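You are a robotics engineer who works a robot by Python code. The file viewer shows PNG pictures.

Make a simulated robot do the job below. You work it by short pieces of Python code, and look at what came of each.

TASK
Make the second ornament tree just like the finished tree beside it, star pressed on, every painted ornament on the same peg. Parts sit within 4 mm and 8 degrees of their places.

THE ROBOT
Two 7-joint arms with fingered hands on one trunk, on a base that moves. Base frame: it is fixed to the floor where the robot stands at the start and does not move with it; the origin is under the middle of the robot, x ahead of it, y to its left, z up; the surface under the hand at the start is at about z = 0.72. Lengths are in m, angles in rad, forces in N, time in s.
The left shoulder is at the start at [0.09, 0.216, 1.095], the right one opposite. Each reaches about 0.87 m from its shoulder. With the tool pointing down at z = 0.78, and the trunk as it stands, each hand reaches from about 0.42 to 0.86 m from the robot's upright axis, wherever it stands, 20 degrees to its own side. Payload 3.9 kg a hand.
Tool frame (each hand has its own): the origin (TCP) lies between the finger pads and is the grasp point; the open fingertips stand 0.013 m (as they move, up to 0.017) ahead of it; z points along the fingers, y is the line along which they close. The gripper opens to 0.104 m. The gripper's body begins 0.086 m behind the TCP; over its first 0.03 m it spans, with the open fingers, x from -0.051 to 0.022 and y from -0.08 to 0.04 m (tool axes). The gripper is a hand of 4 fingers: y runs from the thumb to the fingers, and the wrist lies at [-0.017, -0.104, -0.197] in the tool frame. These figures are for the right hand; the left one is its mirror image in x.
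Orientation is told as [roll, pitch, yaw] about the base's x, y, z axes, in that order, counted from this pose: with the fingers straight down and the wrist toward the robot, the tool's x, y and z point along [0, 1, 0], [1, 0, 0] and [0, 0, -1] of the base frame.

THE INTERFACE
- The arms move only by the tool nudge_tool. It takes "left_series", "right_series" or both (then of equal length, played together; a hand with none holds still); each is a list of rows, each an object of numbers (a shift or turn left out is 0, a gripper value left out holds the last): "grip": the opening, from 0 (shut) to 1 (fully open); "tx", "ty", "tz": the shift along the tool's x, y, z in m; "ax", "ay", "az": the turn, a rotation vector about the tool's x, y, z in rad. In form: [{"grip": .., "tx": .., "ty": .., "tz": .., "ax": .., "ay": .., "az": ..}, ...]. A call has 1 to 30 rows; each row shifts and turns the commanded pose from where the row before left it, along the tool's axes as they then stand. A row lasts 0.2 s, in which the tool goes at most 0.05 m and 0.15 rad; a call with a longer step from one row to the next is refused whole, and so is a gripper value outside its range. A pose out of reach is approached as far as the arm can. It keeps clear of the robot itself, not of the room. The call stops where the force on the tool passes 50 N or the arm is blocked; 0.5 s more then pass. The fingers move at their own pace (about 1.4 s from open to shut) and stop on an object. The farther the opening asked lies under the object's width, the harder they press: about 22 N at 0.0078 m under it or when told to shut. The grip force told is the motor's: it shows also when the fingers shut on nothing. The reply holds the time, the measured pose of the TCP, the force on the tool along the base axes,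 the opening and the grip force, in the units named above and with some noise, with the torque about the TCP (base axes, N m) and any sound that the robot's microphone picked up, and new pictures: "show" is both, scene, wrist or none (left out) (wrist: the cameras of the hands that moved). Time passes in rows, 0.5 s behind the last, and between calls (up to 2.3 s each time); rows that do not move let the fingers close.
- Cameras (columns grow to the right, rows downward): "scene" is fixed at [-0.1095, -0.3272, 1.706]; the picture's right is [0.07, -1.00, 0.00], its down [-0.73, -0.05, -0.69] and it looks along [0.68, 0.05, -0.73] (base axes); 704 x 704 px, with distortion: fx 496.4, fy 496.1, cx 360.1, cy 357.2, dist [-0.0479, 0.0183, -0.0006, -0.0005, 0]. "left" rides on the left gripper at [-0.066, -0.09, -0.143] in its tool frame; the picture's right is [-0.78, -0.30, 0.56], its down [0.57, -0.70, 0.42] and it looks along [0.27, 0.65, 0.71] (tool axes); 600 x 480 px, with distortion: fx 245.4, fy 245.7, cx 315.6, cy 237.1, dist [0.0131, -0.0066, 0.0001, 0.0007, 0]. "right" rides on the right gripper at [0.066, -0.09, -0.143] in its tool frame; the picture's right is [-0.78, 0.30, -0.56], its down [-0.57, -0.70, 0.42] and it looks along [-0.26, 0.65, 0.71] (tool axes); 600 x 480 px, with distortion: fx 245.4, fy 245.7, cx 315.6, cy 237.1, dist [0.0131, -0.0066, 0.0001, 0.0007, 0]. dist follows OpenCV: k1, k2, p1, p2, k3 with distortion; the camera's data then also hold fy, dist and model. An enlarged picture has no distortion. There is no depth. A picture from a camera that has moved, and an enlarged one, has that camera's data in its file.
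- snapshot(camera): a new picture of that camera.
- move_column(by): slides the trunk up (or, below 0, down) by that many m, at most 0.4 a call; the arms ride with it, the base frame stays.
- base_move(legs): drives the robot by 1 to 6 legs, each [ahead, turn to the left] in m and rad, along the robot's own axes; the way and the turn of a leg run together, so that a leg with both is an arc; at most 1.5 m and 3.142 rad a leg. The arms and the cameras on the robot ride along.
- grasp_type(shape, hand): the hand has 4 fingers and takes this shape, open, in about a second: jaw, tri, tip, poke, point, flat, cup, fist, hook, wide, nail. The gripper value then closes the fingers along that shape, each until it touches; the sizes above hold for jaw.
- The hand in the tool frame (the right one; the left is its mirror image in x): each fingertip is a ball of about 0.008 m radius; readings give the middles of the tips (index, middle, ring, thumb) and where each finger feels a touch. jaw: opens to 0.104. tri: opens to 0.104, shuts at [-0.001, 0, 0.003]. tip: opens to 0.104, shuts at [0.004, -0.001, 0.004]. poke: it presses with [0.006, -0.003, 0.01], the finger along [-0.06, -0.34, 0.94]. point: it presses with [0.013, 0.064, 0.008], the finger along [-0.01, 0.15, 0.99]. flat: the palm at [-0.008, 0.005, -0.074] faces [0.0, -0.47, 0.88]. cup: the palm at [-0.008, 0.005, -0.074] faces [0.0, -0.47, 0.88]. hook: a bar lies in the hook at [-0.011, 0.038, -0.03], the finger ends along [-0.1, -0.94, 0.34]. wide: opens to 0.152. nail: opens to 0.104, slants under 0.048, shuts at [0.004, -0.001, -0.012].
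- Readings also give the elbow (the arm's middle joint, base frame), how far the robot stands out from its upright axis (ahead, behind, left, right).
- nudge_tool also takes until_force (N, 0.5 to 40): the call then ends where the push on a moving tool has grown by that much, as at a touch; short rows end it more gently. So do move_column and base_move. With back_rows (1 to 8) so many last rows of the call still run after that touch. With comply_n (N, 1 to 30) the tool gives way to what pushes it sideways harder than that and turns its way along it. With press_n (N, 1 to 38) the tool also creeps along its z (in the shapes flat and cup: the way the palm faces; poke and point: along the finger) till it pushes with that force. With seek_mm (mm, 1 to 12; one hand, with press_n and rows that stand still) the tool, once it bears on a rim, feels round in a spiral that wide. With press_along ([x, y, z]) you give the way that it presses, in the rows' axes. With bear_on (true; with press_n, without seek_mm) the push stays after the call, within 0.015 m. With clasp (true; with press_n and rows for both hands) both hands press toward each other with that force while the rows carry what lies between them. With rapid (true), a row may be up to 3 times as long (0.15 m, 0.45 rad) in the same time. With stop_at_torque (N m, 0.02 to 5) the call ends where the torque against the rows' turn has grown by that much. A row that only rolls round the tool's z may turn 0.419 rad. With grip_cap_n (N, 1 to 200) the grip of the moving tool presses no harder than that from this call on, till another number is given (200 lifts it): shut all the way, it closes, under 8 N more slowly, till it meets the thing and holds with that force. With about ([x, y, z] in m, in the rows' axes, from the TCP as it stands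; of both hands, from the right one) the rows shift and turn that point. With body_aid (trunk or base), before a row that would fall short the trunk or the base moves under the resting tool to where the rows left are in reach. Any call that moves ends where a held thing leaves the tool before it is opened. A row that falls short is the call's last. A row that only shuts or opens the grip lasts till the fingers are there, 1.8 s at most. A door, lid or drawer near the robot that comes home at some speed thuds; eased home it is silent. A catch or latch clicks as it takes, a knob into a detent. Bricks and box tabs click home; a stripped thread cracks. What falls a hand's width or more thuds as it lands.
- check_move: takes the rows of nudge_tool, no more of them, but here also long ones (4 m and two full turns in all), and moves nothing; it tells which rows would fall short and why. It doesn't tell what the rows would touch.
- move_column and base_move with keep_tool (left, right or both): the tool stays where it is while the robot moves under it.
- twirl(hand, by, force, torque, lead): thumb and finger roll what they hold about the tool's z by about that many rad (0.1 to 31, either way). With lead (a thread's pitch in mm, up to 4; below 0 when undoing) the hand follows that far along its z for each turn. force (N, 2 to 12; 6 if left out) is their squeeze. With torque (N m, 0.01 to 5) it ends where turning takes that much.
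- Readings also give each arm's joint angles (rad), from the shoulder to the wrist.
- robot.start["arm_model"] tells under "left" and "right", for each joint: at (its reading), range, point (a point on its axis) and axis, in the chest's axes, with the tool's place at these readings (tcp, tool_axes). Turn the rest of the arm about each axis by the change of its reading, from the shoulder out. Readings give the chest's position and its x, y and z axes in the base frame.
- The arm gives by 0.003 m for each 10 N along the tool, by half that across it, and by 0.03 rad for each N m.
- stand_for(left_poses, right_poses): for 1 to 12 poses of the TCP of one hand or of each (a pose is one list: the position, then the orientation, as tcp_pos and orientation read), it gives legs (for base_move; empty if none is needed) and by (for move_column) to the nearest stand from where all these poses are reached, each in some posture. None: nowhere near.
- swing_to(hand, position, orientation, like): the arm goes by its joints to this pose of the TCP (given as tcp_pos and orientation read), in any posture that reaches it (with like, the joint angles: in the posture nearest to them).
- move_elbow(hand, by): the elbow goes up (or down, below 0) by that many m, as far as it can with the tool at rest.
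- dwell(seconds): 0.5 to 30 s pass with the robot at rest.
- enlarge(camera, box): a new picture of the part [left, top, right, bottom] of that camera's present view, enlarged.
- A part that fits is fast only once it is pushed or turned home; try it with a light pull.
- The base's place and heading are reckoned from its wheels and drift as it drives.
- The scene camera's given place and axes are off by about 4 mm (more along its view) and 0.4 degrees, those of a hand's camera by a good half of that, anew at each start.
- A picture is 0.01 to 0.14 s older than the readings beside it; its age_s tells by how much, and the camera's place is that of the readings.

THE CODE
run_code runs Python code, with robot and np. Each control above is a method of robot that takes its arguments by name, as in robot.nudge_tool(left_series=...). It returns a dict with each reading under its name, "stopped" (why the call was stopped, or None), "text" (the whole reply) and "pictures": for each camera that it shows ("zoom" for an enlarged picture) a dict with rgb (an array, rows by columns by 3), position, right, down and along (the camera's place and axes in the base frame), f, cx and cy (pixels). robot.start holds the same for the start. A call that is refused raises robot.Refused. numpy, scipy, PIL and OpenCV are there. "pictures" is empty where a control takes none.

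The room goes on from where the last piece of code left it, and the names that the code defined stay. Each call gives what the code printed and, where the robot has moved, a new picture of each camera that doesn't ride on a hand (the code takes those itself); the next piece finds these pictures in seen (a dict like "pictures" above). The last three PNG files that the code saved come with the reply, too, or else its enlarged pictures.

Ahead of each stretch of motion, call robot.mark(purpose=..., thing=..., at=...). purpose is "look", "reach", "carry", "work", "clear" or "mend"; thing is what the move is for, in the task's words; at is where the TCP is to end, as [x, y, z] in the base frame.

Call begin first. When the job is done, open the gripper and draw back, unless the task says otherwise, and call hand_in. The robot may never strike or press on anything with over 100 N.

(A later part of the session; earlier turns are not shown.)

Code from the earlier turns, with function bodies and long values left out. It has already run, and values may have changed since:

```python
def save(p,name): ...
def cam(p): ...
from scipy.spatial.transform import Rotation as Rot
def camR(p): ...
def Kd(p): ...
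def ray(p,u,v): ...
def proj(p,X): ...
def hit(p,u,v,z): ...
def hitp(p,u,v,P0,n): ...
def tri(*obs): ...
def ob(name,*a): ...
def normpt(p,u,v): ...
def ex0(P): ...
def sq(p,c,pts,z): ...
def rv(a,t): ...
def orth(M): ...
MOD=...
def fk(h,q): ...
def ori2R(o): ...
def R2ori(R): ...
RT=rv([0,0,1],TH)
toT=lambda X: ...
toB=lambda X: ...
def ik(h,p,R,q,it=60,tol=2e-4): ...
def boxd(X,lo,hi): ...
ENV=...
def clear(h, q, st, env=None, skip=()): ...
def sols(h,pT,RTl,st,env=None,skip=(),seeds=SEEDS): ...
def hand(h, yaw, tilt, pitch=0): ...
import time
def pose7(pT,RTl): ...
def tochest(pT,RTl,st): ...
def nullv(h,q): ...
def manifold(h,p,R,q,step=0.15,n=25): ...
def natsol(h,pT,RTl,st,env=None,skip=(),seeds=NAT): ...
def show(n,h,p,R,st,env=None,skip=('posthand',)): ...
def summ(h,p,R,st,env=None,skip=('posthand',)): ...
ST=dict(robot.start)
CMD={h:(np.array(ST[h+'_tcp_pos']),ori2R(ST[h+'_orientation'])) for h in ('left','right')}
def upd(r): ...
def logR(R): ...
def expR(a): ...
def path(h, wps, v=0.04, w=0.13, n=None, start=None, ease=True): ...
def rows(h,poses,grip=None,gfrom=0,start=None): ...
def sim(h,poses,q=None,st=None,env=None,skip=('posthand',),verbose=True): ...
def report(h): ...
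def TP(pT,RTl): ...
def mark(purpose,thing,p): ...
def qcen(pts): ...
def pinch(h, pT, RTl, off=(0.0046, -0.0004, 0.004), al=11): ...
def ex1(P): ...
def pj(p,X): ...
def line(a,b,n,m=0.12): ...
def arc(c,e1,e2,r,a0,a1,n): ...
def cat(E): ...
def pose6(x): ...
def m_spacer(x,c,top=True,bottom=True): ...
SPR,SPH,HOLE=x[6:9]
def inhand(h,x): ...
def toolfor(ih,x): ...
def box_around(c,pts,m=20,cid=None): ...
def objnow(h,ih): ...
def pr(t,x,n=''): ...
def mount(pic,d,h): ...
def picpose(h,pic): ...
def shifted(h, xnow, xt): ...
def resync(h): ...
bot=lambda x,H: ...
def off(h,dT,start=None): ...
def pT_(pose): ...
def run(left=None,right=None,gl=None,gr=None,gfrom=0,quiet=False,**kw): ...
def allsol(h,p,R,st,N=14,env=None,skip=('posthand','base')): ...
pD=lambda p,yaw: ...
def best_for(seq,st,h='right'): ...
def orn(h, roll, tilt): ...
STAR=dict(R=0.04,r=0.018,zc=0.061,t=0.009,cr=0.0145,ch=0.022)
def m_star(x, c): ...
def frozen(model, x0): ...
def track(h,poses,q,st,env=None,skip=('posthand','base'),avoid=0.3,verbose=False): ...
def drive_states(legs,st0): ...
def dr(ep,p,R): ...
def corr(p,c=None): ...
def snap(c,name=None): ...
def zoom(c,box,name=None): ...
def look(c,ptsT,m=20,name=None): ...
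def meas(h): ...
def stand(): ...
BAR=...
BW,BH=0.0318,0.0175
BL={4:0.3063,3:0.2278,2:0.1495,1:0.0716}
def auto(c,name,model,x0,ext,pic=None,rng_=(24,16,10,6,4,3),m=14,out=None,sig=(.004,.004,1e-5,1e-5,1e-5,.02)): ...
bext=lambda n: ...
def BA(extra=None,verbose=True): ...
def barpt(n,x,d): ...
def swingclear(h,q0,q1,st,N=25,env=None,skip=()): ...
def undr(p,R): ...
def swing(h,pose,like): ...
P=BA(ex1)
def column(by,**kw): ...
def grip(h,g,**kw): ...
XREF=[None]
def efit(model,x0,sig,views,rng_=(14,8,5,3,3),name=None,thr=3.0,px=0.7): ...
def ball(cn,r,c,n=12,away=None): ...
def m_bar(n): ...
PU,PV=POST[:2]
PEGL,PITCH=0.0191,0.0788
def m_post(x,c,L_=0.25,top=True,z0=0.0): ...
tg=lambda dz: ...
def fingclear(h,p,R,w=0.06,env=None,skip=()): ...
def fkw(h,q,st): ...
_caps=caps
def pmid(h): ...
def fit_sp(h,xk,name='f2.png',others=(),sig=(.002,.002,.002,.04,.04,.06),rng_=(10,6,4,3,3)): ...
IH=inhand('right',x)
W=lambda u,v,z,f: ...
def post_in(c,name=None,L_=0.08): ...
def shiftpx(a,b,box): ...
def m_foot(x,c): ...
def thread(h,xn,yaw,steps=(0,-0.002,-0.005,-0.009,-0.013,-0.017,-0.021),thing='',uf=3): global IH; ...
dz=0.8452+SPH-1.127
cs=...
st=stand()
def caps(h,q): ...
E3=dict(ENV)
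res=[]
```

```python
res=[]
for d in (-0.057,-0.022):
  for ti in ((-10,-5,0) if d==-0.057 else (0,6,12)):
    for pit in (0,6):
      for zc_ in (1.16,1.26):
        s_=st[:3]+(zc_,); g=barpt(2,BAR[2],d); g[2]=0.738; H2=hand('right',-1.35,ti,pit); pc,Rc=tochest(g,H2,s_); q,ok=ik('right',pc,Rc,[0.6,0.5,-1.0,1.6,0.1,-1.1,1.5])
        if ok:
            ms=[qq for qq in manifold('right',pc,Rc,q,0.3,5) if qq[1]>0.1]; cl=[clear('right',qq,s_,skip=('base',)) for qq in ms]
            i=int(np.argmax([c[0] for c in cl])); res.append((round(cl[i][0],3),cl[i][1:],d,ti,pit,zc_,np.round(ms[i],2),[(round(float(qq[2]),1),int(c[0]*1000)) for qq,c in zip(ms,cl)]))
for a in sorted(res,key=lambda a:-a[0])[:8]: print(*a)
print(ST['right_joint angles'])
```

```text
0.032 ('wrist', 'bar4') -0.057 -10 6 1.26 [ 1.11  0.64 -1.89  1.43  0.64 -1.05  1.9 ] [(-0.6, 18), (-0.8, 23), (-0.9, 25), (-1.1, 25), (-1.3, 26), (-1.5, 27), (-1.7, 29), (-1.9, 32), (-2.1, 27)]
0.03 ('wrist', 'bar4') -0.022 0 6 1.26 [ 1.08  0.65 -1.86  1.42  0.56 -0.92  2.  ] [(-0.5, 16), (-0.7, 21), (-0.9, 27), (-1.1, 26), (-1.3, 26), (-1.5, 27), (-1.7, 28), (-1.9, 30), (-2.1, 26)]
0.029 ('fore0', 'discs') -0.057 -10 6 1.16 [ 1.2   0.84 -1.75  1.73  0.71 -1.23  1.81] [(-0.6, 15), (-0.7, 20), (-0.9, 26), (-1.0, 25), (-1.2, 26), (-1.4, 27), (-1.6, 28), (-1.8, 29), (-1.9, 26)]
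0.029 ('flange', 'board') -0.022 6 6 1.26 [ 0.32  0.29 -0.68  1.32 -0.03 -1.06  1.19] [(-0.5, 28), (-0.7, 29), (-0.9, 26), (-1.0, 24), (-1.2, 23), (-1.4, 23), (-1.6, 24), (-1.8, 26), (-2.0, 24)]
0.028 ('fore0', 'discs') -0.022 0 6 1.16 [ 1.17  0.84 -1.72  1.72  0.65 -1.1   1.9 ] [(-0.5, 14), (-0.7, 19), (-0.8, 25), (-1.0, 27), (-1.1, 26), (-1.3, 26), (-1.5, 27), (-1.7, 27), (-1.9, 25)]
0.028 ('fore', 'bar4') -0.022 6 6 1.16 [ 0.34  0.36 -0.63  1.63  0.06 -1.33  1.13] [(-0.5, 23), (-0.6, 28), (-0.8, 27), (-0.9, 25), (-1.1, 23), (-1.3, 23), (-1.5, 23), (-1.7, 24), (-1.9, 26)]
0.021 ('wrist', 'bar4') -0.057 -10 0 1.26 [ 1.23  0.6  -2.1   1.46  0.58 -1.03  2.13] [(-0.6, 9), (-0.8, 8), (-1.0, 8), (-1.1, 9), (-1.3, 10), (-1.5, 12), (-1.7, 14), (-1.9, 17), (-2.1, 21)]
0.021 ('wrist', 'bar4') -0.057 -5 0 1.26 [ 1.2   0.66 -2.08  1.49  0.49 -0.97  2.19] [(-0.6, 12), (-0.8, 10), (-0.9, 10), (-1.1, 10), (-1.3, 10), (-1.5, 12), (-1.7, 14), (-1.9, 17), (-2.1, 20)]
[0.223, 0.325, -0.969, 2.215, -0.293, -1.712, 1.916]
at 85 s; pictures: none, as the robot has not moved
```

```python
def selfd(h,q):
    best=9
    for a,b,r,n in caps(h,q):
        if n=='upper': continue
        Xc=a+(b-a)*np.linspace(0,1,5)[:,None]; best=min(best,min(boxd(Xc,[-0.12,-0.14,-0.25],[0.125,0.14,0.07]).min(),boxd(Xc,[-0.25,-0.12,-1.0],[-0.02,0.12,0.07]).min(),boxd(Xc,[-0.1,-0.15,0.07],[0.12,0.15,0.36]).min())-r)
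    return best
def clear(h,q,st,env=None,skip=()):
    Rs=rv([0,0,1],st[2]); o=np.array([st[0],st[1],st[3]]); best=(9,'',''); env=env or ENV
    ks=[k for k in env if k not in skip]; lo=np.array([env[k][0] for k in ks])[:,None,:]; hi=np.array([env[k][1] for k in ks])[:,None,:]
    for a,b,r,n in caps(h,q):
        X=(a+(b-a)*np.linspace(0,1,7)[:,None])@Rs.T+o; d=np.maximum(lo-X,X-hi); D=(np.linalg.norm(np.maximum(d,0),axis=-1)+np.minimum(d.max(-1),0)).min(1)-r
        if 'posthand' in skip and n in('palm','flange') and 'post' in ks: D[ks.index('post')]=9
        i=int(D.argmin())
        if D[i]<best[0]: best=(round(float(D[i]),3),n,ks[i])
    return best
def track(h,poses,q,st,env=None,skip=(),verbose=False):
    m=MOD[h]['lim']; q=np.array(q,float); worst=(9,); mg=9; qs=[]; good=True; lo=m[:,0]+0.26; hi=m[:,1]-0.26; lo[1]=0.2; hi[3]=2.45; hi[6]=2.9; lo[6]=-2.9
    def cost(q): return (np.maximum(0,lo-q)**2+np.maximum(0,q-hi)**2).sum()+30*max(0,0.05-selfd(h,q))**2
    for i,(p,R) in enumerate(poses):
        pc,Rc=tochest(toT(p),RT.T@R,st); q,ok=ik(h,pc,Rc,q,it=40,tol=7e-4)
        for k in range(3):
            c0=cost(q)
            if c0<1e-4: break
            v=nullv(h,q); sg=1 if cost(q+0.01*v)<cost(q-0.01*v) else -1; q2,o2=ik(h,pc,Rc,np.clip(q+sg*0.07*v,m[:,0]+0.03,m[:,1]-0.03),it=8,tol=7e-4)
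            if o2 and (cost(q2)<c0 or not ok): q=q2; ok=True
            else: break
        c=clear(h,q,st,env,skip); qs.append(q); mg=min(mg,(q-m[:,0]).min(),(m[:,1]-q).min()); good&=ok
        if verbose and (i%verbose==0 or not ok): print('   ',i,toT(p).round(3),'' if ok else 'FAIL',np.round(q,2),c)
        if c[0]<worst[0]: worst=(*c,i)
    return worst,round(float(mg),2),qs,good
def heldclear(poses,ih,pts,env=None,skip=('table',)):
    best=(9,); pts=np.array(pts)
    for i,(p,R) in enumerate(poses):
        X=toT(p+(ih[0]+pts@ih[1].T)@R.T)
        for k,(lo,hi) in (env or ENV).items():
            if k in skip: continue
            d=boxd(X,lo,hi).min()
            if d<best[0]: best=(round(float(d),3),k,i)
    return best
def barpts(n): return [(x,y,z) for x in(-0.038,0.016) for y in np.linspace(-BL[n]/2,BL[n]/2,4*n+3) for z in(0,-BH)]
def check(h,ps,w=0.05,ih=None,pts=None,skip=(),fskip=('table',),q=None,st=None,robotcheck=True,verbose=False):
    t=track(h,ps,ST[h+'_joint angles'] if q is None else q,st or stand(),skip=skip,verbose=verbose); fc=min(((*fingclear(h,*a,w=w,skip=fskip),i) for i,a in enumerate(ps)),key=lambda c:c[0])
    hc=heldclear(ps,ih,pts,skip=fskip) if ih else (9,); c=robot.check_move(**{h+'_series':rows(h,ps)})['text'].split('\n')[0] if robotcheck and len(ps)<=30 else 'every (unchecked)'
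    print(h,len(ps),'rows arm',t[0],'margin',t[1],'ik',t[3],'end',np.round(t[2][-1],2),'| fingers',fc,'| held',hc,'|',c[:160]); return min(t[0][0],fc[0],hc[0]),t[3] and c.startswith('every'),t[2][-1]
# the foot as an octagon-like pair of boxes
ENV['base']=([PU-.1,PV-.042,0.7],[PU+.1,PV+.042,0.772]); ENV['base2']=([PU-.042,PV-.1,0.7],[PU+.042,PV+.1,0.772]); ENV['base3']=([PU-.075,PV-.075,0.7],[PU+.075,PV+.075,0.772])
H2=hand('right',-1.35,6,6); g2_=barpt(2,BAR[2],-0.014); g2_[2]=0.7325
pre2=pinch('right',g2_+[0,0,0.035],H2)
ps=[CMD['right']]*2+path('right',[off('right',[0,-0.035,0.02]),pinch('right',[0.63,0.17,0.93],hand('right',-8,22)),pinch('right',[0.72,0.165,0.90],hand('right',-3,12,4)),pinch('right',g2_+[0,0,0.09],H2),pre2],v=0.03)
c,ok,q=check('right',ps,fskip=('table','sp2'),verbose=2)
gp=pinch('right',g2_,H2); ih=(gp[1].T@(pose6(BAR[2])[0]-gp[0]),gp[1].T@pose6(BAR[2])[1]); W=lambda u,v,z,a:toolfor(ih,[u,v,z,0,0,np.radians(a)])
ps2=path('right',[W(0.75,0.182,0.80,-1),W(0.72,0.175,0.90,15),W(0.64,0.14,0.92,45),W(0.53,0.11,0.90,45),W(0.46,0.10,0.82,35),W(0.455,0.10,0.745,35)],start=gp,v=0.035)
check('right',[gp]+ps2,w=0.032,ih=ih,pts=barpts(2),q=q,robotcheck=False,verbose=2);
```

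```text
0 [0.583 0.239 0.883]  [ 0.25  0.36 -0.99  2.22 -0.27 -1.72  1.96] (0.021, 'palm', 'post')
    2 [0.583 0.227 0.889]  [ 0.24  0.38 -0.97  2.27 -0.26 -1.73  1.94] (0.033, 'palm', 'post')
    4 [0.595 0.183 0.918]  [ 0.16  0.34 -0.82  2.37 -0.25 -1.82  1.69] (0.045, 'cam', 'post')
    6 [0.641 0.163 0.931]  [ 0.22  0.19 -0.61  2.27 -0.22 -1.88  1.36] (0.022, 'cam', 'post')
    8 [0.695 0.16  0.917]  [ 0.34  0.21 -0.5   2.09 -0.09 -1.85  1.25] (0.026, 'palm', 'board')
    10 [0.735 0.161 0.882]  [ 0.4   0.2  -0.46  1.88 -0.06 -1.77  1.15] (0.025, 'wrist', 'post')
    12 [0.751 0.163 0.829]  [ 0.41  0.21 -0.5   1.72 -0.06 -1.67  1.15] (0.022, 'wrist', 'post')
    14 [0.751 0.163 0.781]  [ 0.36  0.22 -0.53  1.64 -0.08 -1.55  1.18] (0.023, 'wrist', 'post')
right 16 rows arm (0.018, 'cam', 'post', 7) margin 0.12 ik True end [ 0.36  0.22 -0.54  1.62 -0.08 -1.52  1.19] | fingers (0.006, 'ring', 'bar4', 0) | held (9,) | every row is in reach
    0 [0.751 0.163 0.736]  [ 0.34  0.21 -0.56  1.54 -0.1  -1.43  1.22] (0.013, 'wrist', 'sp2')
    2 [0.75  0.163 0.785]  [ 0.37  0.22 -0.53  1.65 -0.07 -1.56  1.18] (0.022, 'wrist', 'post')
    4 [0.742 0.161 0.851]  [ 0.41  0.25 -0.48  1.81  0.02 -1.69  1.03] (0.03, 'wrist', 'post')
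    6 [0.72  0.155 0.9  ]  [ 0.45  0.41 -0.5   2.    0.25 -1.75  0.95] (0.026, 'flange', 'board')
    8 [0.691 0.142 0.912]  [ 0.39  0.47 -0.46  2.15  0.39 -1.74  0.76] (0.019, 'flange', 'board')
    10 [0.649 0.125 0.917]  [ 0.29  0.53 -0.41  2.31  0.51 -1.73  0.59] (0.027, 'palm', 'board')
    12 [0.587 0.107 0.908]  [ 0.07  0.35 -0.44  2.48  0.28 -1.84  0.47] (0.052, 'palm', 'discs')
    14 [0.526 0.093 0.888] FAIL [-0.35 -0.37 -0.58  2.48 -0.44 -1.81 -0.17] (0.092, 'palm', 'bar4')
    15 [0.501 0.089 0.867] FAIL [-0.52 -0.37 -0.71  2.48 -0.55 -1.72 -0.15] (0.074, 'palm', 'bar4')
    16 [0.48  0.086 0.841] FAIL [-0.77 -0.37 -0.82  2.48 -0.61 -1.49 -0.13] (0.052, 'palm', 'bar4')
    17 [0.47  0.084 0.811] FAIL [-0.98 -0.37 -0.82  2.48 -0.56 -1.26 -0.16] (0.034, 'palm', 'bar4')
    18 [0.467 0.084 0.778]  [-0.91 -0.22 -0.74  2.43 -0.47 -1.2  -0.03] (0.019, 'palm', 'bar4')
    20 [0.466 0.084 0.742]  [-0.78  0.06 -0.69  2.36 -0.39 -1.15  0.26] (0.017, 'palm', 'bar4')
right 21 rows arm (0.013, 'wrist', 'sp2', 0) margin 0.03 ik False end [-0.78  0.06 -0.69  2.36 -0.39 -1.15  0.26] | fingers (0.012, 'ring', 'bar4', 15) | held (0.019, 'bar4', 15) | every (unchecked)
at 85 s; pictures: scene
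```

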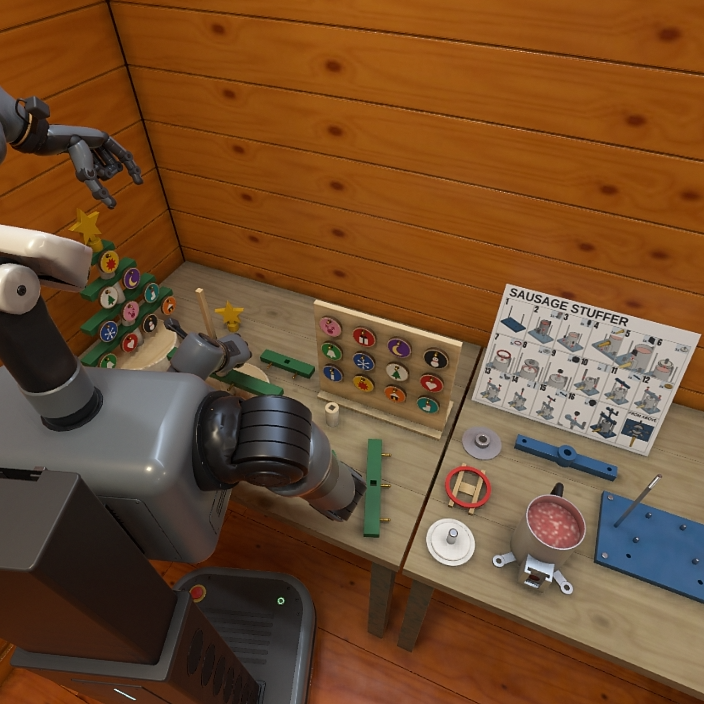

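```python
EF=dict(ENV); EF.update({'bar3':E3['bar3'],'bar2':([PU-0.039,PV-0.076,0.974],[PU+0.016,PV+0.076,0.993]),'bar1':([PU-0.039,PV-0.037,1.047],[PU+0.016,PV+0.037,1.066])})
def quick(h,pose,st,env=None,skip=('posthand',),seeds=None):
    pc,Rc=tochest(*pT_(pose),st)
    for s in (seeds or [[0.7,0.6,-0.8,1.7,0.4,-1.3,1.3],[1.3,1.0,-0.6,1.9,1.4,-1.5,1.2],[0.3,0.6,-0.8,2.0,-0.3,-1.3,2.4],[0.3,1.0,-0.3,2.0,1.2,-1.2,-0.8],[1.0,0.5,-1.2,1.2,0,-1.5,2.6]]):
        q,ok=ik(h,pc,Rc,s,it=50,tol=7e-4)
        if ok and q[5]<0.1:
            ms=[qq for qq in manifold(h,pc,Rc,q,0.3,6) if qq[1]>0.15 and selfd(h,qq)>0.03]
            if ms:
                m=MOD[h]['lim']; cl=[clear(h,qq,st,env,skip) for qq in ms]; mg=max(min((qq-m[:,0]).min(),(m[:,1]-qq).min()) for qq in ms)
                return '%3d/%3d%s m%.1f'%(max(c[0] for c in cl)*1000,np.median([c[0] for c in cl])*1000,sorted(cl)[len(cl)//2][2][0],mg)
    return '     --      '
T2={}
for roll in (15,45):
    for nm,p in dict(bTL=(0.694,0.016,0.98),bBR=(0.694,-0.217,0.83),tBL=(0.556,0.362,0.818),tBR=(0.556,0.127,0.818),tT=(0.556,0.2445,1.04)).items(): T2['o%d %s'%(roll,nm)]=('right',pinch('right',p,orn('right',roll,30)),EF)
T2.update({'b3':('right',TP([0.553,-0.148,0.736],hand('right',111,0)),ENV),'b1':('right',TP([0.518,-0.035,0.736],hand('right',-42,0)),ENV),'spC':('right',pinch('right',[0.636,-0.007,0.758],hand('right',-20,32)),ENV),
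 'b2set':('right',TP([0.466,0.084,0.736],hand('right',35,6)),ENV),'hiR':('right',TP([PU,PV-0.05,1.11],hand('right',0,4)),ENV),'b1hi':('right',TP([PU,PV,1.11],hand('right',89,0)),ENV),
 'spA':('left',pinch('left',[0.429,0.422,0.758],hand('left',40,25)),ENV),'spAhi':('left',pinch('left',[PU,PV,1.13],hand('left',26,25)),EF),'star':('left',TP([0.817,0.396,0.785],hand('left',27,0)),{k:v for k,v in EF.items() if k!='star'}),'starhi':('left',TP([PU,PV,1.16],hand('left',0,0)),EF)})
sts=[(0.05,0.068,0,1.16),(0.03,0.064,0,1.10),(0.04,0.055,0.17,1.16),(0.0,0.03,0.335,1.16),(0.04,0.12,0.0,1.16),(0.06,0.052,0.335,1.16)]
for n,(h,pose,env) in T2.items(): print('%-8s'%n,' | '.join(quick(h,pose,s,env) for s in sts))
```

```text
o15 bTL   41/ 41d m0.0 |  41/ 41d m0.0 |  41/ 41d m0.0 |  41/ 41d m0.1 |  41/ 41d m0.1 |  41/ 41d m0.0
o15 bBR   41/ 41d m0.4 |  41/ 41d m0.5 |  41/ 41d m0.4 |  41/ 41d m0.3 |  41/ 41d m0.5 |  41/ 41d m0.3
o15 tBL       --       |      --       |      --       |      --       |      --       |      --      
o15 tBR   42/ 42b m0.2 |  42/ 42b m0.4 |  42/ 42b m0.4 |  42/ 42b m0.4 |  42/ 42b m0.4 |  43/ 42b m0.4
o15 tT        --       |      --       |  42/ 42b m0.4 |  42/ 42b m0.5 |  42/ 42b m0.5 |  42/ 42b m0.5
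o45 bTL   41/ 41d m0.5 |  41/ 41d m0.5 |  41/ 41d m0.4 |  41/ 41d m0.4 |  41/ 41d m0.5 |  41/ 41d m0.2
o45 bBR   41/ 41d m0.3 |  41/ 41d m0.3 |  41/ 41d m0.4 |  41/ 41d m0.4 |  41/ 41d m0.5 |  41/ 41d m0.4
o45 tBL       --       |      --       |      --       |      --       |      --       |      --      
o45 tBR   42/ 42b m0.5 |  42/ 42b m0.5 |  42/ 42b m0.5 |  42/ 42b m0.5 |  42/ 42b m0.5 |  42/ 42b m0.3
o45 tT    42/ 42b m0.6 |  42/ 42b m0.7 |  42/ 42b m0.5 |  42/ 42b m0.6 |  42/ 42b m0.5 |  42/ 42b m0.4
b3        32/ 32d m0.9 |  32/ 32d m0.8 |  32/ 32d m0.8 |  32/ 32d m0.9 |  32/ 32d m0.8 |  32/ 32d m0.7
b1        43/ 43b m0.4 |  43/ 43b m0.4 |  43/ 43b m0.4 |  43/ 43b m0.4 |  43/ 43b m0.4 |  43/ 43b m0.3
spC       24/ 24d m0.7 |  24/ 24d m0.7 |  24/ 24d m0.7 |  24/ 24d m0.7 |  24/ 24d m0.7 |  24/ 24d m0.5
b2set     24/ 24b m0.5 |  24/ 24b m0.4 |  24/ 24b m0.4 |  24/ 24b m0.4 |  24/ 24b m0.4 |  24/ 24b m0.3
hiR      175/175p m0.7 | 175/175p m0.7 | 175/175p m0.6 | 175/175p m0.6 | 175/175p m0.6 | 175/175p m0.4
b1hi     176/176p m0.9 | 176/176p m0.7 | 176/176p m0.9 | 176/176p m0.9 | 176/176p m0.8 | 176/172p m0.7
spA       52/ 52m m0.2 |  52/ 52m m0.1 |  52/ 52m m0.3 |  52/ 52m m0.5 |  52/ 52m m0.2 |  52/ 52m m0.4
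spAhi    106/106b m0.2 | 106/106b m0.3 | 106/106b m0.3 | 107/106b m0.6 | 106/105w m0.2 | 106/106b m0.4
star       6/ -1b m0.9 |   0/ -4b m0.9 |      --       |      --       |  11/  4b m0.8 |      --      
starhi   148/148b m0.3 | 148/148b m0.5 | 148/148b m0.4 | 148/148b m0.8 | 148/126w m0.3 | 148/148b m0.5
at 85 s; pictures: none, as the robot has not moved
```

```python
T3={}; EnS={k:v for k,v in EF.items() if k!='star'}
for ti in (15,28): T3['star%d'%ti]=('left',TP([0.817,0.396,0.783],hand('left',27,ti)),EnS)
for roll in (20,45):
    for nm,p in dict(pig=(0.694,0.016,0.98),burst=(0.694,-0.062,0.83),bell=(0.694,0.016,0.905),tBL=(0.556,0.362,0.818),tfl=(0.556,0.323,0.892),tT=(0.556,0.2445,1.04)).items(): T3['L%d %s'%(roll,nm)]=('left',pinch('left',p,orn('left',roll,30)),EF)
    for nm,p in dict(heart=(0.556,0.284,0.818),tree=(0.556,0.284,0.965)).items(): T3['R%d %s'%(roll,nm)]=('right',pinch('right',p,orn('right',roll,30)),EF)
sts=[(0.05,0.068,0,1.12),(0.07,0.07,0,1.12),(0.07,0.072,-0.08,1.12),(0.065,0.065,0.08,1.12),(0.08,0.07,0.15,1.12)]
for n,(h,pose,env) in T3.items(): print('%-10s'%n,' | '.join(quick(h,pose,s,env) for s in sts))
```

```text
star15      18/ 11b m1.1 |  18/ 13b m1.2 |  18/  9b m1.2 |  18/ 10b m1.1 |  18/ 12b m1.1
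star28      25/ 15b m1.1 |  29/ 17b m1.2 |  26/ 16b m1.2 |  25/ 15b m1.1 |  27/ 16b m1.1
L20 pig     41/ 41d m0.6 |  41/ 41d m0.6 |  41/ 41d m0.5 |  41/ 41d m0.6 |  41/ 41d m0.6
L20 burst       --       |      --       |      --       |      --       |      --      
L20 bell    41/ 41d m0.6 |  41/ 39d m0.5 |  41/ 36b m0.5 |  41/ 41d m0.6 |  41/ 41d m0.5
L20 tBL     42/ 42b m0.3 |  42/ 42b m0.2 |  42/ 42b m0.2 |  42/ 42b m0.3 |  42/ 42b m0.3
L20 tfl     42/ 42b m0.2 |  42/ 42b m0.1 |  42/ 42b m0.1 |  42/ 42b m0.2 |  42/ 42b m0.2
L20 tT          --       |      --       |      --       |      --       |      --      
R20 heart       --       |      --       |      --       |      --       |      --      
R20 tree        --       |      --       |      --       |      --       |      --      
L45 pig     41/ 41d m0.7 |  41/ 41d m0.6 |  41/ 41d m0.5 |  41/ 41d m0.7 |  41/ 41d m0.7
L45 burst   41/ 41d m0.6 |  41/ 40d m0.7 |  41/ 35d m0.7 |      --       |      --      
L45 bell    41/ 41d m0.7 |  41/ 41d m0.6 |  41/ 41d m0.6 |  41/ 41d m0.7 |  41/ 41d m0.8
L45 tBL     42/ 42b m0.2 |  42/ 42b m0.1 |  42/ 42b m0.1 |  42/ 42b m0.2 |  42/ 42b m0.2
L45 tfl     42/ 42b m0.1 |      --       |      --       |  42/ 42b m0.1 |  42/ 42b m0.1
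L45 tT          --       |      --       |      --       |      --       |      --      
R45 heart       --       |      --       |      --       |      --       |      --      
R45 tree        --       |      --       |      --       |  42/ 42b m0.6 |  42/ 42b m0.6
at 85 s; pictures: none, as the robot has not moved
```

```python
def bfk(h,Q):
    m=MOD[h]; N=len(Q); R=np.tile(np.eye(3),(N,1,1)); t=np.zeros((N,3)); Ps=np.zeros((N,7,3)); As=np.zeros((N,7,3))
    for i in range(7):
        p=R@m['P'][i]+t; a=R@m['A'][i]; Ps[:,i]=p; As[:,i]=a; Ri=Rot.from_rotvec(a*(Q[:,i]-m['q0'][i])[:,None]).as_matrix()
        R=Ri@R; t=np.einsum('nij,nj->ni',Ri,t-p)+p
    return R@m['tcp']+t,R@m['R'],Ps,As
def bik(h,Pt,Rt,q0,it=70):
    m=MOD[h]['lim'].copy(); m[1,0]=0.0; N=len(Pt); Q=np.tile(np.array(q0,float),(N,1)); mid=m.mean(1); hw=(m[:,1]-m[:,0])/2
    for k in range(it):
        p,R,Ps,As=bfk(h,Q); e=np.c_[Pt-p,0.2*Rot.from_matrix(Rt@R.transpose(0,2,1)).as_rotvec()]
        J=np.concatenate([np.cross(As,p[:,None]-Ps),0.2*As],2).transpose(0,2,1); Ji=J.transpose(0,2,1)@np.linalg.inv(J@J.transpose(0,2,1)+2e-4*np.eye(6))
        g=(np.exp(-(Q-m[:,0])/0.25).clip(0,3)-np.exp(-(m[:,1]-Q)/0.25).clip(0,3))*0.15*(k<it-8)
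        dq=np.einsum('nij,nj->ni',Ji,e-np.einsum('nij,nj->ni',J,g))+g; dq*=np.minimum(1,0.35/np.abs(dq).max(1).clip(1e-9))[:,None]; Q=Q+dq
    p,R,Ps,As=bfk(h,Q); err=np.linalg.norm(p-Pt,axis=1)+0.2*Rot.from_matrix(Rt@R.transpose(0,2,1)).magnitude()
    mg=np.minimum(Q-m[:,0],m[:,1]-Q).min(1); mg[err>2e-3]=-1; return Q,mg,Ps
COLV=[0.0167,-0.0613,-0.1393,-0.2172]; ROWZ=[0.9973,0.9225,0.8476]
JOBS={'bell':(1,0,0,1.5),'heart':(1,3,0,0.5),'snowman':(0,3,0,-0.5),'house':(2,2,0,-1.5),'flake':(1,1,1,1),'pig':(0,0,1,0),'sock':(2,3,1,-1),'tree':(1,2,2,0.5),'moon':(0,2,2,-0.5),'burst':(2,1,3,0)}
src=lambda n:np.array([0.694,COLV[JOBS[n][1]],ROWZ[JOBS[n][0]]-0.018]); dst=lambda n:np.array([0.556,PV+JOBS[n][3]*PITCH,0.8364+0.0733*JOBS[n][2]-0.018])
sts=[(0.05,0.068,0,1.12),(0.0,0.06,0,1.12),(0.0,0.03,0.335,1.12),(0.02,0.05,0.17,1.12),(0.0,0.15,0.17,1.12),(0.0,0.15,0.4,1.12),(-0.03,0.1,0.335,1.12),(0.0,0.0,-0.15,1.12),(0.02,-0.08,-0.15,1.12)]
opts=[(r_,t_) for r_ in (-15,0,15,30,45) for t_ in (15,30,45)]; out={}; t0=time.time()
for h in ('right','left'):
    keys=[(si,n,o,e) for si in range(len(sts)) for n in JOBS for o in opts for e in (0,1)]; Rp={o:orn(h,*o) for o in opts}
    PR=[tochest(*pT_(pinch(h,(src,dst)[e](n),Rp[o])),sts[si]) for si,n,o,e in keys]
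    Q,mg,Ps=bik(h,np.array([a[0] for a in PR]),np.array([a[1] for a in PR]),[0.6,0.6,-0.8,1.8,0.0,-1.3,2.2])
    mg[Q[:,5]>0]=-1; out[h]=mg.reshape(len(sts),len(JOBS),len(opts),2).min(-1)
print(time.time()-t0)
for si,s in enumerate(sts):
    print(s,' '.join('%s:%s'%(n[:4],'/'.join('%s%.2f(%d,%d)'%(h[0],out[h][si,i].max(),*opts[out[h][si,i].argmax()]) for h in out if out[h][si,i].max()>0.0)) for i,n in enumerate(JOBS)))
```

```text
6.784170627593994
(0.05, 0.068, 0, 1.12) bell: hear: snow: hous: flak: pig: sock: tree: moon: burs:
(0.0, 0.06, 0, 1.12) bell: hear: snow: hous: flak: pig:l0.02(15,45) sock: tree: moon: burs:
(0.0, 0.03, 0.335, 1.12) bell: hear: snow: hous: flak: pig: sock: tree: moon: burs:
(0.02, 0.05, 0.17, 1.12) bell: hear: snow: hous: flak: pig: sock: tree: moon: burs:
(0.0, 0.15, 0.17, 1.12) bell: hear: snow: hous:r0.09(45,45) flak: pig: sock:r0.02(45,45) tree: moon: burs:
(0.0, 0.15, 0.4, 1.12) bell: hear: snow:r0.02(30,45) hous:r0.12(45,45) flak: pig: sock:r0.09(-15,15) tree: moon:r0.02(-15,15) burs:
(-0.03, 0.1, 0.335, 1.12) bell: hear: snow: hous:r0.06(30,45) flak: pig: sock:r0.01(-15,15) tree: moon: burs:
(0.0, 0.0, -0.15, 1.12) bell:l0.15(30,45) hear: snow: hous: flak:l0.03(30,45) pig:l0.13(-15,15) sock: tree: moon: burs:
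(0.02, -0.08, -0.15, 1.12) bell:l0.20(45,45) hear: snow: hous: flak:l0.13(30,45) pig:l0.21(-15,15) sock: tree:l0.02(30,45) moon:l0.01(45,45) burs:l0.08(45,45)
at 85 s; pictures: none, as the robot has not moved
```

```python
s_=(0.02,0.05,0.17,1.12)
for o in ((15,30),(45,30)):
    for n,e in (('house',0),('house',1),('heart',1),('burst',1)):
        pose=pinch('right',(src,dst)[e](n),orn('right',*o)); print(o,n,e)
        for q in allsol('right',*pT_(pose),s_,N=10)[:6]: print('     ',np.round(q,2),round(selfd('right',q),3))
```

```text
(15, 30) house 0
      [ 0.21  0.33 -0.38  1.76 -0.44 -1.5   2.82] 0.083
      [ 0.22 -0.37  0.14  1.68 -0.95 -1.13  2.34] -0.031
      [ 0.92  1.15 -1.43  1.95  0.34 -1.5  -2.58] 0.257
      [ 0.7   1.05 -0.84  1.81 -2.81  1.54  0.08] 0.258
      [ 1.13  1.16 -1.38  1.78 -2.58  1.43  0.35] 0.274
      [ 0.16 -0.22  0.24  1.96  2.48  1.25 -1.06] -0.03
(15, 30) house 1
      [ 1.22  0.4  -1.66  1.82  0.64 -1.98 -2.15] 0.164
      [ 0.38  0.01 -0.72  1.8   2.46  1.96 -0.25] 0.011
      [ 1.92  0.16 -2.11  1.49 -1.76  1.4   1.  ] 0.168
      [ 1.3   0.38 -1.47  1.58 -2.5   1.92  0.69] 0.199
(15, 30) heart 1
      [ 1.4  -0.17 -1.69  1.09  0.85 -1.83 -2.26] 0.144
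      [ 0.88 -0.37 -1.11  0.87 -0.16 -1.89 -2.7 ] 0.048
      [ 1.28 -0.21 -1.19  0.85 -2.83  1.86  0.43] 0.125
      [ 0.84 -0.37 -0.7   1.02  2.58  1.9   0.06] 0.053
(15, 30) burst 1
      [ 1.91  0.23 -1.54  1.6   1.32 -1.97 -2.23] 0.171
      [ 2.71 -0.11 -2.43  1.24 -0.73  1.23  0.38] 0.008
      [ 2.25  0.15 -1.86  1.2  -1.49  1.65  0.57] 0.113
(45, 30) house 0
      [ 0.13  0.28 -0.16  1.91 -0.04 -1.38  2.86] 0.075
      [ 0.27 -0.35  0.27  1.85 -0.42 -1.3   2.3 ] -0.016
      [ 0.66  1.31 -1.13  2.03  0.44 -1.05 -2.45] 0.264
      [ 1.48  1.34 -1.85  1.81 -2.29  0.79  0.68] 0.265
      [ 1.02  1.37 -1.29  1.82 -2.34  0.92  0.47] 0.284
      [ 0.19  0.72 -0.1   1.85 -2.74  1.31 -0.24] 0.189
(45, 30) house 1
      [ 1.01  0.63 -1.51  2.04  0.36 -1.66 -1.99] 0.154
      [ 0.92  0.59 -1.12  1.89 -2.75  1.67  0.75] 0.197
      [-0.09 -0.29 -0.45  2.04  2.47  1.44 -0.36] -0.043
      [ 1.44  0.64 -1.87  2.08  0.62 -1.46 -1.68] 0.158
(45, 30) heart 1
      [ 1.24  0.12 -1.56  1.5   0.58 -1.6  -1.94] 0.164
      [ 2.41 -0.35 -2.39  1.56  1.77 -0.6  -1.5 ] 0.043
      [ 0.65 -0.17 -1.05  1.32 -0.21 -1.67 -2.5 ] 0.034
      [ 1.57  0.13 -1.81  1.55  0.9  -1.41 -1.73] 0.184
      [ 0.4  -0.37 -0.56  1.48  2.5   1.58  0.07] -0.018
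      [ 1.09  0.07 -1.11  1.32 -2.83  1.65  0.73] 0.141
(45, 30) burst 1
      [ 1.54  0.39 -1.25  1.86  0.93 -1.89 -2.03] 0.175
      [ 1.45  0.31 -0.94  1.57 -2.42  1.95  0.68] 0.199
      [ 1.97  0.49 -1.59  1.9   1.3  -1.53 -1.86] 0.171
at 85 s; pictures: none, as the robot has not moved
```

```python
sts=[(0.05,0.068,0,1.12),(0.0,0.06,0,1.12),(0.0,0.03,0.335,1.12),(0.02,0.05,0.17,1.12),(0.05,0.06,0.17,1.12),(0.06,0.052,0.335,1.12),(0.03,0.06,0.08,1.05),(0.03,0.06,0.08,1.2)]
opts=[(r_,t_) for r_ in (140,155,170) for t_ in (-10,0)]; out={}; QQ={}
for h in ('right','left'):
    keys=[(si,n,o,e) for si in range(len(sts)) for n in JOBS for o in opts for e in (0,1)]; Rp={o:orn(h,*o) for o in opts}
    PR=[tochest((src,dst)[e](n),Rp[o],sts[si]) for si,n,o,e in keys]
    Q,mg,Ps=bik(h,np.array([a[0] for a in PR]),np.array([a[1] for a in PR]),[0.6,0.6,-0.8,1.8,0.0,-1.0,0.0])
    mg[Q[:,5]>0]=-1; sd_=np.array([selfd(h,q) for q in Q]); mg[sd_<0.03]=-1; out[h]=mg.reshape(len(sts),len(JOBS),len(opts),2).min(-1); QQ[h]=Q.reshape(len(sts),len(JOBS),len(opts),2,7)
oi=opts.index((155,0))
for si,s in enumerate(sts):
    print(s,' '.join('%s:%s'%(n[:4],'/'.join('%s%.2f'%(h[0],out[h][si,i,oi]) for h in out if out[h][si,i,oi]>0.0)) for i,n in enumerate(JOBS)))
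for n in ('bell','heart','house','burst'):
    i=list(JOBS).index(n); print(n,QQ['right'][3,i,oi].round(2).tolist(),QQ['left'][3,i,oi].round(2).tolist())
```

```text
(0.05, 0.068, 0, 1.12) bell: hear: snow:l0.09 hous:l0.17 flak:r0.12 pig:r0.35/l0.29 sock: tree:r0.29/l0.20 moon:r0.44/l0.08 burs:r0.44/l0.08
(0.0, 0.06, 0, 1.12) bell: hear: snow:l0.06 hous:l0.13 flak:r0.10 pig:r0.34/l0.41 sock: tree:r0.29/l0.24 moon:r0.51/l0.21 burs:r0.45/l0.16
(0.0, 0.03, 0.335, 1.12) bell:r0.20 hear: snow: hous: flak:r0.39 pig:r0.43/l0.37 sock: tree:r0.54 moon:r0.40 burs:r0.42
(0.02, 0.05, 0.17, 1.12) bell:r0.06 hear: snow: hous: flak:r0.26 pig:r0.46/l0.44 sock: tree:r0.42/l0.05 moon:r0.43/l0.14 burs:r0.44/l0.15
(0.05, 0.06, 0.17, 1.12) bell:r0.08 hear: snow: hous: flak:r0.27 pig:r0.35/l0.36 sock: tree:r0.42/l0.06 moon:r0.34/l0.15 burs:r0.35/l0.07
(0.06, 0.052, 0.335, 1.12) bell:r0.23 hear: snow: hous: flak:r0.39 pig:r0.23/l0.41 sock: tree: moon:r0.24 burs:r0.25/l0.03
(0.03, 0.06, 0.08, 1.05) bell:r0.06 hear: snow:l0.05 hous:r0.42/l0.16 flak:r0.25 pig:r0.39/l0.21 sock: tree:r0.41/l0.19 moon:r0.35/l0.04 burs:r0.41/l0.02
(0.03, 0.06, 0.08, 1.2) bell: hear: snow: hous: flak:r0.11 pig:r0.35 sock: tree: moon:r0.52/l0.16 burs:l0.17
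bell [[0.53, 1.04, -0.97, 1.9, -0.41, -0.46, -0.38], [1.09, 0.06, -1.68, 1.23, -0.39, -1.04, 0.0]] [[1.04, 0.49, -1.38, 1.5, -0.36, -0.46, -0.31], [-0.04, 0.97, -0.49, 1.76, -0.61, 0.32, -0.58]]
heart [[-0.12, 1.2, -0.25, 1.78, -0.43, 0.17, -0.43], [0.88, 0.31, -1.55, 1.52, -0.56, -1.04, -0.14]] [[1.49, -0.28, -1.83, 0.67, -0.15, -0.46, 0.2], [0.03, 0.91, -0.64, 1.85, -0.77, 0.13, -0.45]]
house [[-0.01, 0.92, -0.41, 1.68, -0.71, 0.08, -0.39], [0.48, 0.75, -1.29, 1.92, -0.78, -0.83, -0.26]] [[1.24, -0.07, -1.72, 0.81, -0.58, -0.46, 0.29], [0.44, 0.81, -1.17, 1.87, -0.83, -0.36, -0.28]]
burst [[0.17, 0.92, -0.64, 1.71, -0.76, -0.12, -0.29], [1.16, 0.56, -1.31, 2.07, -0.06, -1.29, -0.45]] [[1.1, 0.19, -1.56, 1.1, -0.67, -0.45, 0.12], [0.71, 1.52, -0.98, 2.36, -0.1, -0.25, -0.39]]
at 85 s; pictures: none, as the robot has not moved
```

```python
XS=np.array([0.8177,0.3963,0.7215,0,0,np.radians(27.3)]); STAR.update(R=0.0415,r=0.0182,zc=0.0583,t=0.0121,cr=0.0157,ch=0.0214)
H2=hand('right',-1.35,11,6); g2_=barpt(2,BAR[2],-0.010); g2_[2]=0.7328
pre2=pinch('right',g2_+[0,0,0.035],H2)
psR=[CMD['right']]*2+path('right',[off('right',[0,-0.035,0.02]),pinch('right',[0.63,0.165,0.93],hand('right',-8,22)),pinch('right',[0.72,0.168,0.90],hand('right',-3,15,4)),pinch('right',g2_+[0,0,0.09],H2),pre2],v=0.03)
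c,ok,q=check('right',psR,fskip=('table','sp2'))
gp=pinch('right',g2_,H2); ih=(gp[1].T@(pose6(BAR[2])[0]-gp[0]),gp[1].T@pose6(BAR[2])[1]); W=lambda u,v,z,a:toolfor(ih,[u,v,z,0,0,np.radians(a)])
ps2=path('right',[W(0.75,0.182,0.80,-1),W(0.715,0.18,0.90,10),W(0.64,0.15,0.93,35),W(0.61,0.135,0.93,40)],start=gp,v=0.035)
check('right',[gp]+ps2,w=0.032,ih=ih,pts=barpts(2),q=q,robotcheck=False,verbose=2)
HS=hand('left',27.3,8); gS=XS[:3]+[0,0,0.062]
psL=path('left',[TP([0.70,0.39,1.14],hand('left',20,15)),TP(gS+[-0.01,0,0.18],HS),TP(gS+[0,0,0.075],HS)],v=0.04)
c,ok,q=check('left',psL,verbose=3); check('left',path('left',[TP(gS,HS)],start=psL[-1]),q=q,robotcheck=False,skip=('star',),fskip=('star',));
```

```text
right 16 rows arm (0.021, 'palm', 'post', 0) margin 0.13 ik True end [ 0.33  0.25 -0.53  1.66 -0.03 -1.46  1.22] | fingers (0.006, 'ring', 'bar4', 0) | held (9,) | every row is in reach
    0 [0.751 0.167 0.736]  [ 0.31  0.24 -0.56  1.58 -0.04 -1.37  1.25] (0.023, 'fore', 'bar4')
    2 [0.75  0.167 0.785]  [ 0.34  0.25 -0.52  1.69 -0.02 -1.5   1.21] (0.034, 'wrist', 'post')
    4 [0.74  0.166 0.85 ]  [ 0.38  0.27 -0.48  1.85  0.06 -1.65  1.1 ] (0.032, 'flange', 'board')
    6 [0.711 0.164 0.902]  [ 0.42  0.37 -0.49  2.03  0.23 -1.75  1.05] (0.029, 'flange', 'board')
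    8 [0.675 0.149 0.923]  [ 0.38  0.51 -0.47  2.21  0.44 -1.74  0.93] (0.028, 'palm', 'board')
    10 [0.63  0.128 0.926]  [ 0.27  0.57 -0.42  2.38  0.55 -1.74  0.78] (0.032, 'palm', 'board')
right 12 rows arm (0.023, 'fore', 'bar4', 0) margin 0.1 ik True end [ 0.25  0.58 -0.41  2.41  0.56 -1.74  0.76] | fingers (0.032, 'th0', 'base', 0) | held (0.018, 'sp2', 8) | every (unchecked)
    0 [0.576 0.341 1.276]  [ 1.2   1.1  -0.23  2.14  1.56 -1.71  1.25] (0.094, 'elbow', 'walll')
    3 [0.653 0.378 1.198]  [ 1.14  1.05 -0.45  2.04  1.3  -1.6   1.15] (0.099, 'elbow', 'walll')
    6 [0.725 0.392 1.108]  [ 1.13  0.93 -0.7   1.87  1.04 -1.48  1.14] (0.072, 'palm', 'm4')
    9 [0.791 0.396 1.013]  [ 1.14  0.75 -0.89  1.59  0.84 -1.34  1.15] (0.064, 'fore', 'm4')
    12 [0.816 0.396 0.901]  [ 1.06  0.62 -1.03  1.39  0.68 -1.16  1.2 ] (0.064, 'fore0', 'm3')
left 15 rows arm (0.055, 'fore0', 'm3', 14) margin 0.3 ik True end [ 1.02  0.58 -1.07  1.32  0.63 -1.08  1.21] | fingers (0.022, 'ring', 'star', 14) | held (9,) | every row is in reach
left 4 rows arm (0.054, 'fore0', 'm3', 0) margin 0.89 ik True end [ 0.96  0.49 -1.14  1.16  0.55 -0.93  1.24] | fingers (0.046, 'ring', 'table', 3) | held (9,) | every (unchecked)
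at 85 s; pictures: scene
```

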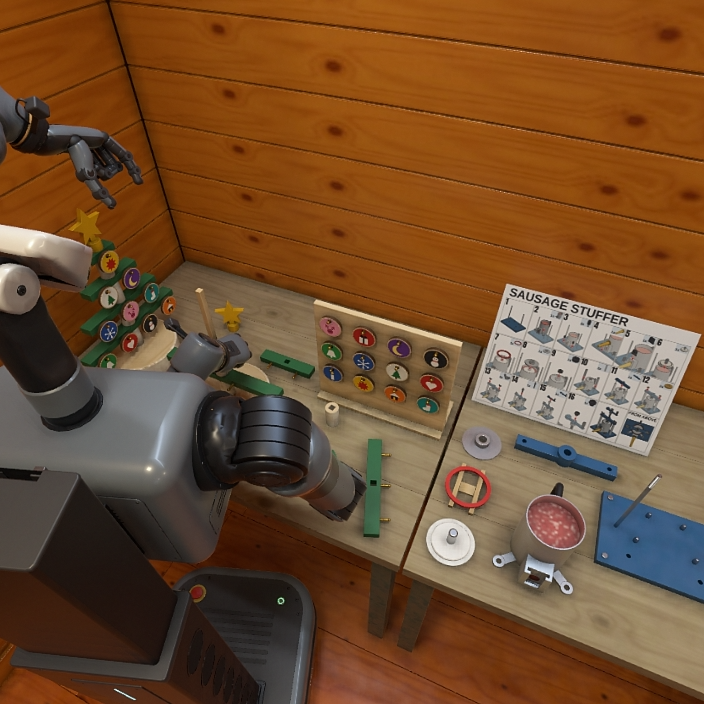

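```python
mark('reach','star',toB(gS))
r=upd(robot.grasp_type(shape='tri',hand='left')); print(ST['left_fingertips'])
mark('reach','two-peg bar and star',gp[0])
r=run(left=psL+[psL[-1]]*2,right=psR+[psR[-1]],gl=0.45,gr=0.5,grip_cap_n=200)
for h in CMD: print(clear(h,np.array(ST[h+'_joint angles']),stand()),ST[h+'_fingertips'])
xb,z=auto('right',None,m_bar(2),BAR[2],bext(2),m=25,out='f1.png',rng_=(20,14,8,5,3))
def m_star(x,c):
    p,R=pose6(x); e1,e2,e3=R.T; Ro,ri,zc,t,cr,ch=x[6:12] if len(x)>6 else [STAR[k] for k in('R','r','zc','t','cr','ch')]; E=[]
    pr_,Rr_=pose6(x if XREF[0] is None else XREF[0]); cl=Rr_.T@(c-pr_)-[0,0,STAR['zc']]; sg=np.sign(cl[0])
    loc=lambda i,s,Ro,ri,t:np.array([s*t/2,(Ro if i%2==0 else ri)*np.sin(i*np.pi/5),(Ro if i%2==0 else ri)*np.cos(i*np.pi/5)])
    Wd=lambda i,s:p+zc*e3+R@loc(i%10,s,Ro,ri,t)
    for i in range(10):
        E.append(line(Wd(i,sg),Wd(i+1,sg),8,0.15))
        a,b=loc(i,0,STAR['R'],STAR['r'],0),loc((i+1)%10,0,STAR['R'],STAR['r'],0); nn=np.cross([1,0,0],b-a); nn*=np.sign(nn@(a+b))/np.linalg.norm(nn)
        if nn@(cl-(a+b)/2)/np.linalg.norm(cl)>0.15: E.append(line(Wd(i,-sg),Wd(i+1,-sg),6,0.2))
    d=c-p; dh=d-(d@e3)*e3; D=np.linalg.norm(dh); f1=dh/D; f2=np.cross(e3,f1); th=np.arccos(min(0.9,cr/D))
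    for s in (1,-1):
        q=p+cr*(np.cos(th)*f1+s*np.sin(th)*f2); E.append(line(q,q+ch*e3,8))
    E.append(arc(p,f1,f2,cr,-th*0.9,th*0.9,20)); E.append(arc(p+ch*e3,f1,f2,cr,-th*0.8,th*0.8,12))
    return cat(E)
stext=[(0,0.045,0.075),(0,-0.045,0.075),(0,0,0.1),(0.016,0,0),(-0.016,0,0)]
xs_,z=auto('left',None,m_star,XS,stext,m=20,out='f2.png',rng_=(20,14,8,5,3))
```

```text
[[-0.0117, 0.0568, 0.003], [0.0116, 0.0543, 0.0042], [0.03, -0.0071, -0.0545], [-0.0007, -0.0596, 0.001]]
left T [0.8199 0.3983 0.8581] err mm [ 2.2  2.  -0.4] rot deg [-0.33 -0.11 -0.19] F [-0.5 -0.1 -0.1] w 0.0465 gf 0.0 q [ 1.02  0.56 -1.06  1.3   0.63 -1.06  1.2 ] chest z 1.1627
right T [0.7484 0.1686 0.7724] err mm [-2.7  1.8  1.5] rot deg [ 0.28 -0.16  0.05] F [0.2 0.4 0.6] w 0.0521 gf 0.0 q [ 0.41  0.44 -0.7   1.7   0.14 -1.44  1.41] chest z 1.1627
(0.055, 'fore0', 'm3') [[-0.0099, 0.0317, 0.0043], [0.0107, 0.0314, 0.0046], [0.03, -0.0071, -0.0545], [0.0001, -0.0321, 0.0034]]
(0.037, 'flange', 'board') [[0.0096, 0.0333, 0.0037], [-0.0115, -0.0034, -0.0459], [-0.0301, -0.0067, -0.0545], [0.0002, -0.0347, 0.0031]]
right None shift mm [0.5 0.6 0. ] yaw -1.3 (90, 116)
left None shift mm [-0.9 -1.   0. ] yaw 26.7 (92, 108)
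at 90 s; pictures: scene, f1.png, f2.png
```

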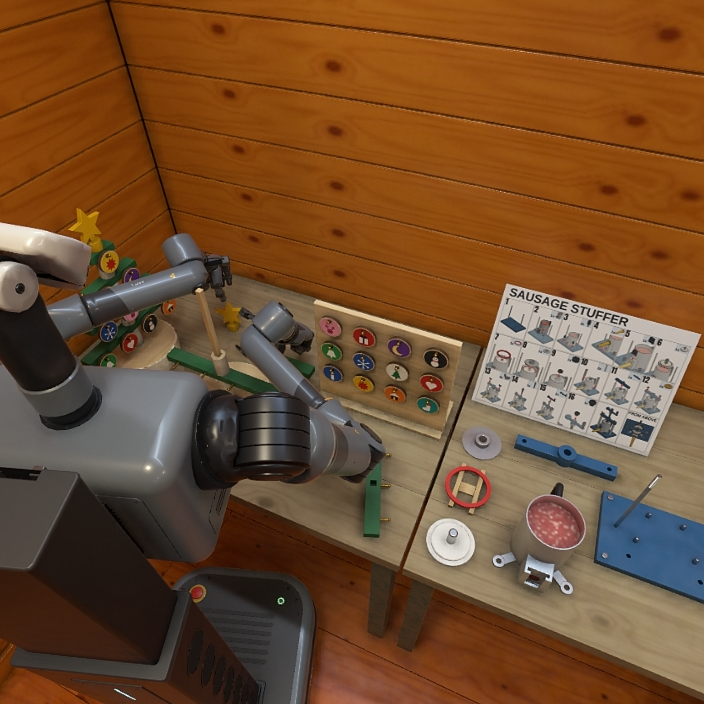

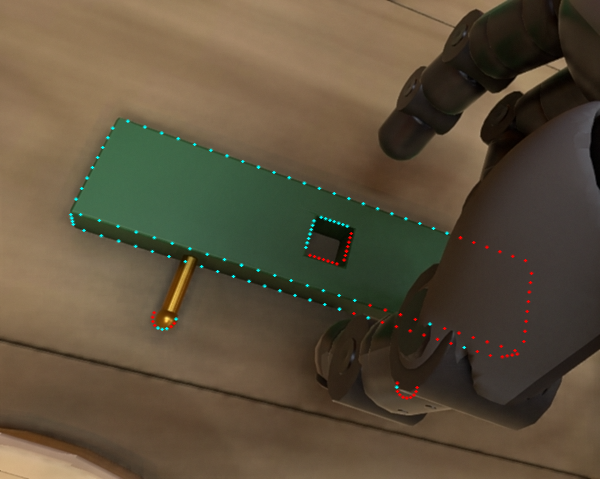

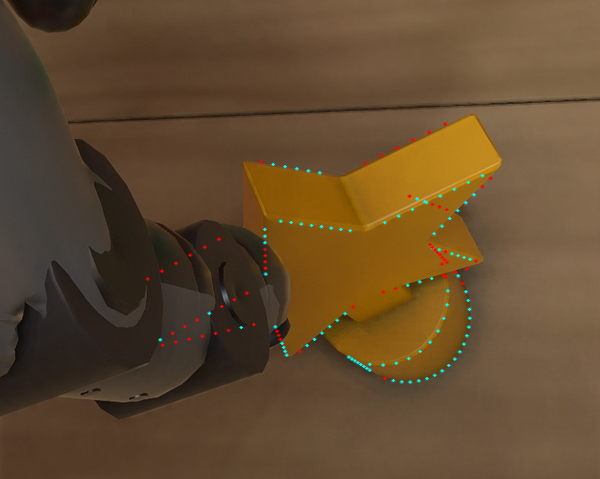

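```python
tR=barpt(2,xb,-0.010); tR[2]=0.7337; dR=tR-pmid('right')
p,R=meas('left'); tL=xs_[:3]+[0,0,0.0585]; dL=tL-toT(p+R@np.array([0.0005,-0.001,0.004])); print(dR,dL)
psR=path('right',[off('right',dR*[1,1,0.4]),off('right',dR)],v=0.012); psL=path('left',[off('left',dL*[1,1,0.35]),off('left',dL)],v=0.018)
mark('reach','two-peg bar and star',psR[-1][0]); r=run(left=psL+[psL[-1]],right=psR+[psR[-1]],gl=0.35,gr=0.44)
def tipsin(h,x):
    p,R=meas(h); po,Ro=pose6(x); return np.array([Ro.T@(p+R@np.array(t)-po) for t in ST[h+'_fingertips']])
xb,z=auto('right',None,m_bar(2),xb,bext(2),m=25,out='f1.png',rng_=(14,8,5,3),sig=(.003,.003,.001,1e-5,1e-5,.01)); print(tipsin('right',xb),clear('right',np.array(ST['right_joint angles']),stand()))
xs_,z=auto('left',None,m_star,xs_,stext,m=20,out='f2.png',rng_=(14,8,5,3),sig=(.003,.003,.001,1e-5,1e-5,.01)); print(tipsin('left',xs_))
```

```text
[ 0.0043 -0.0008 -0.0362] [-0.0023 -0.0025 -0.0741]
left T [0.8174 0.3935 0.7852] err mm [ 1.9 -0.3  0.8] rot deg [-0.46 -0.06 -0.29] F [-0.1 -0.4 -0.2] w 0.0379 gf 0.1 q [ 0.96  0.49 -1.13  1.16  0.55 -0.92  1.24] chest z 1.1636
right T [0.7549 0.1661 0.735 ] err mm [-0.4  0.2  0.3] rot deg [ 0.3  -0.14  0.02] F [0.5 0.3 1.3] w 0.0457 gf 0.0 q [ 0.4   0.42 -0.72  1.6   0.12 -1.34  1.42] chest z 1.1636
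right None shift mm [ 0.6 -0.7 -0.3] yaw -1.4 (96, 116)
[[ 0.033  -0.0111 -0.0104]
 [ 0.002  -0.035   0.0379]
 [-0.0039 -0.0543  0.0448]
 [-0.0286 -0.0102 -0.0024]] (0.028, 'wrist', 'bar4')
left None shift mm [ 0.9 -0.8 -0.7] yaw 27.9 (74, 100)
[[ 0.0253 -0.0107  0.0611]
 [ 0.0262  0.0084  0.059 ]
 [-0.0072  0.037   0.1139]
 [-0.0275 -0.0004  0.0622]]
at 92 s; pictures: scene, f1.png, f2.png
```

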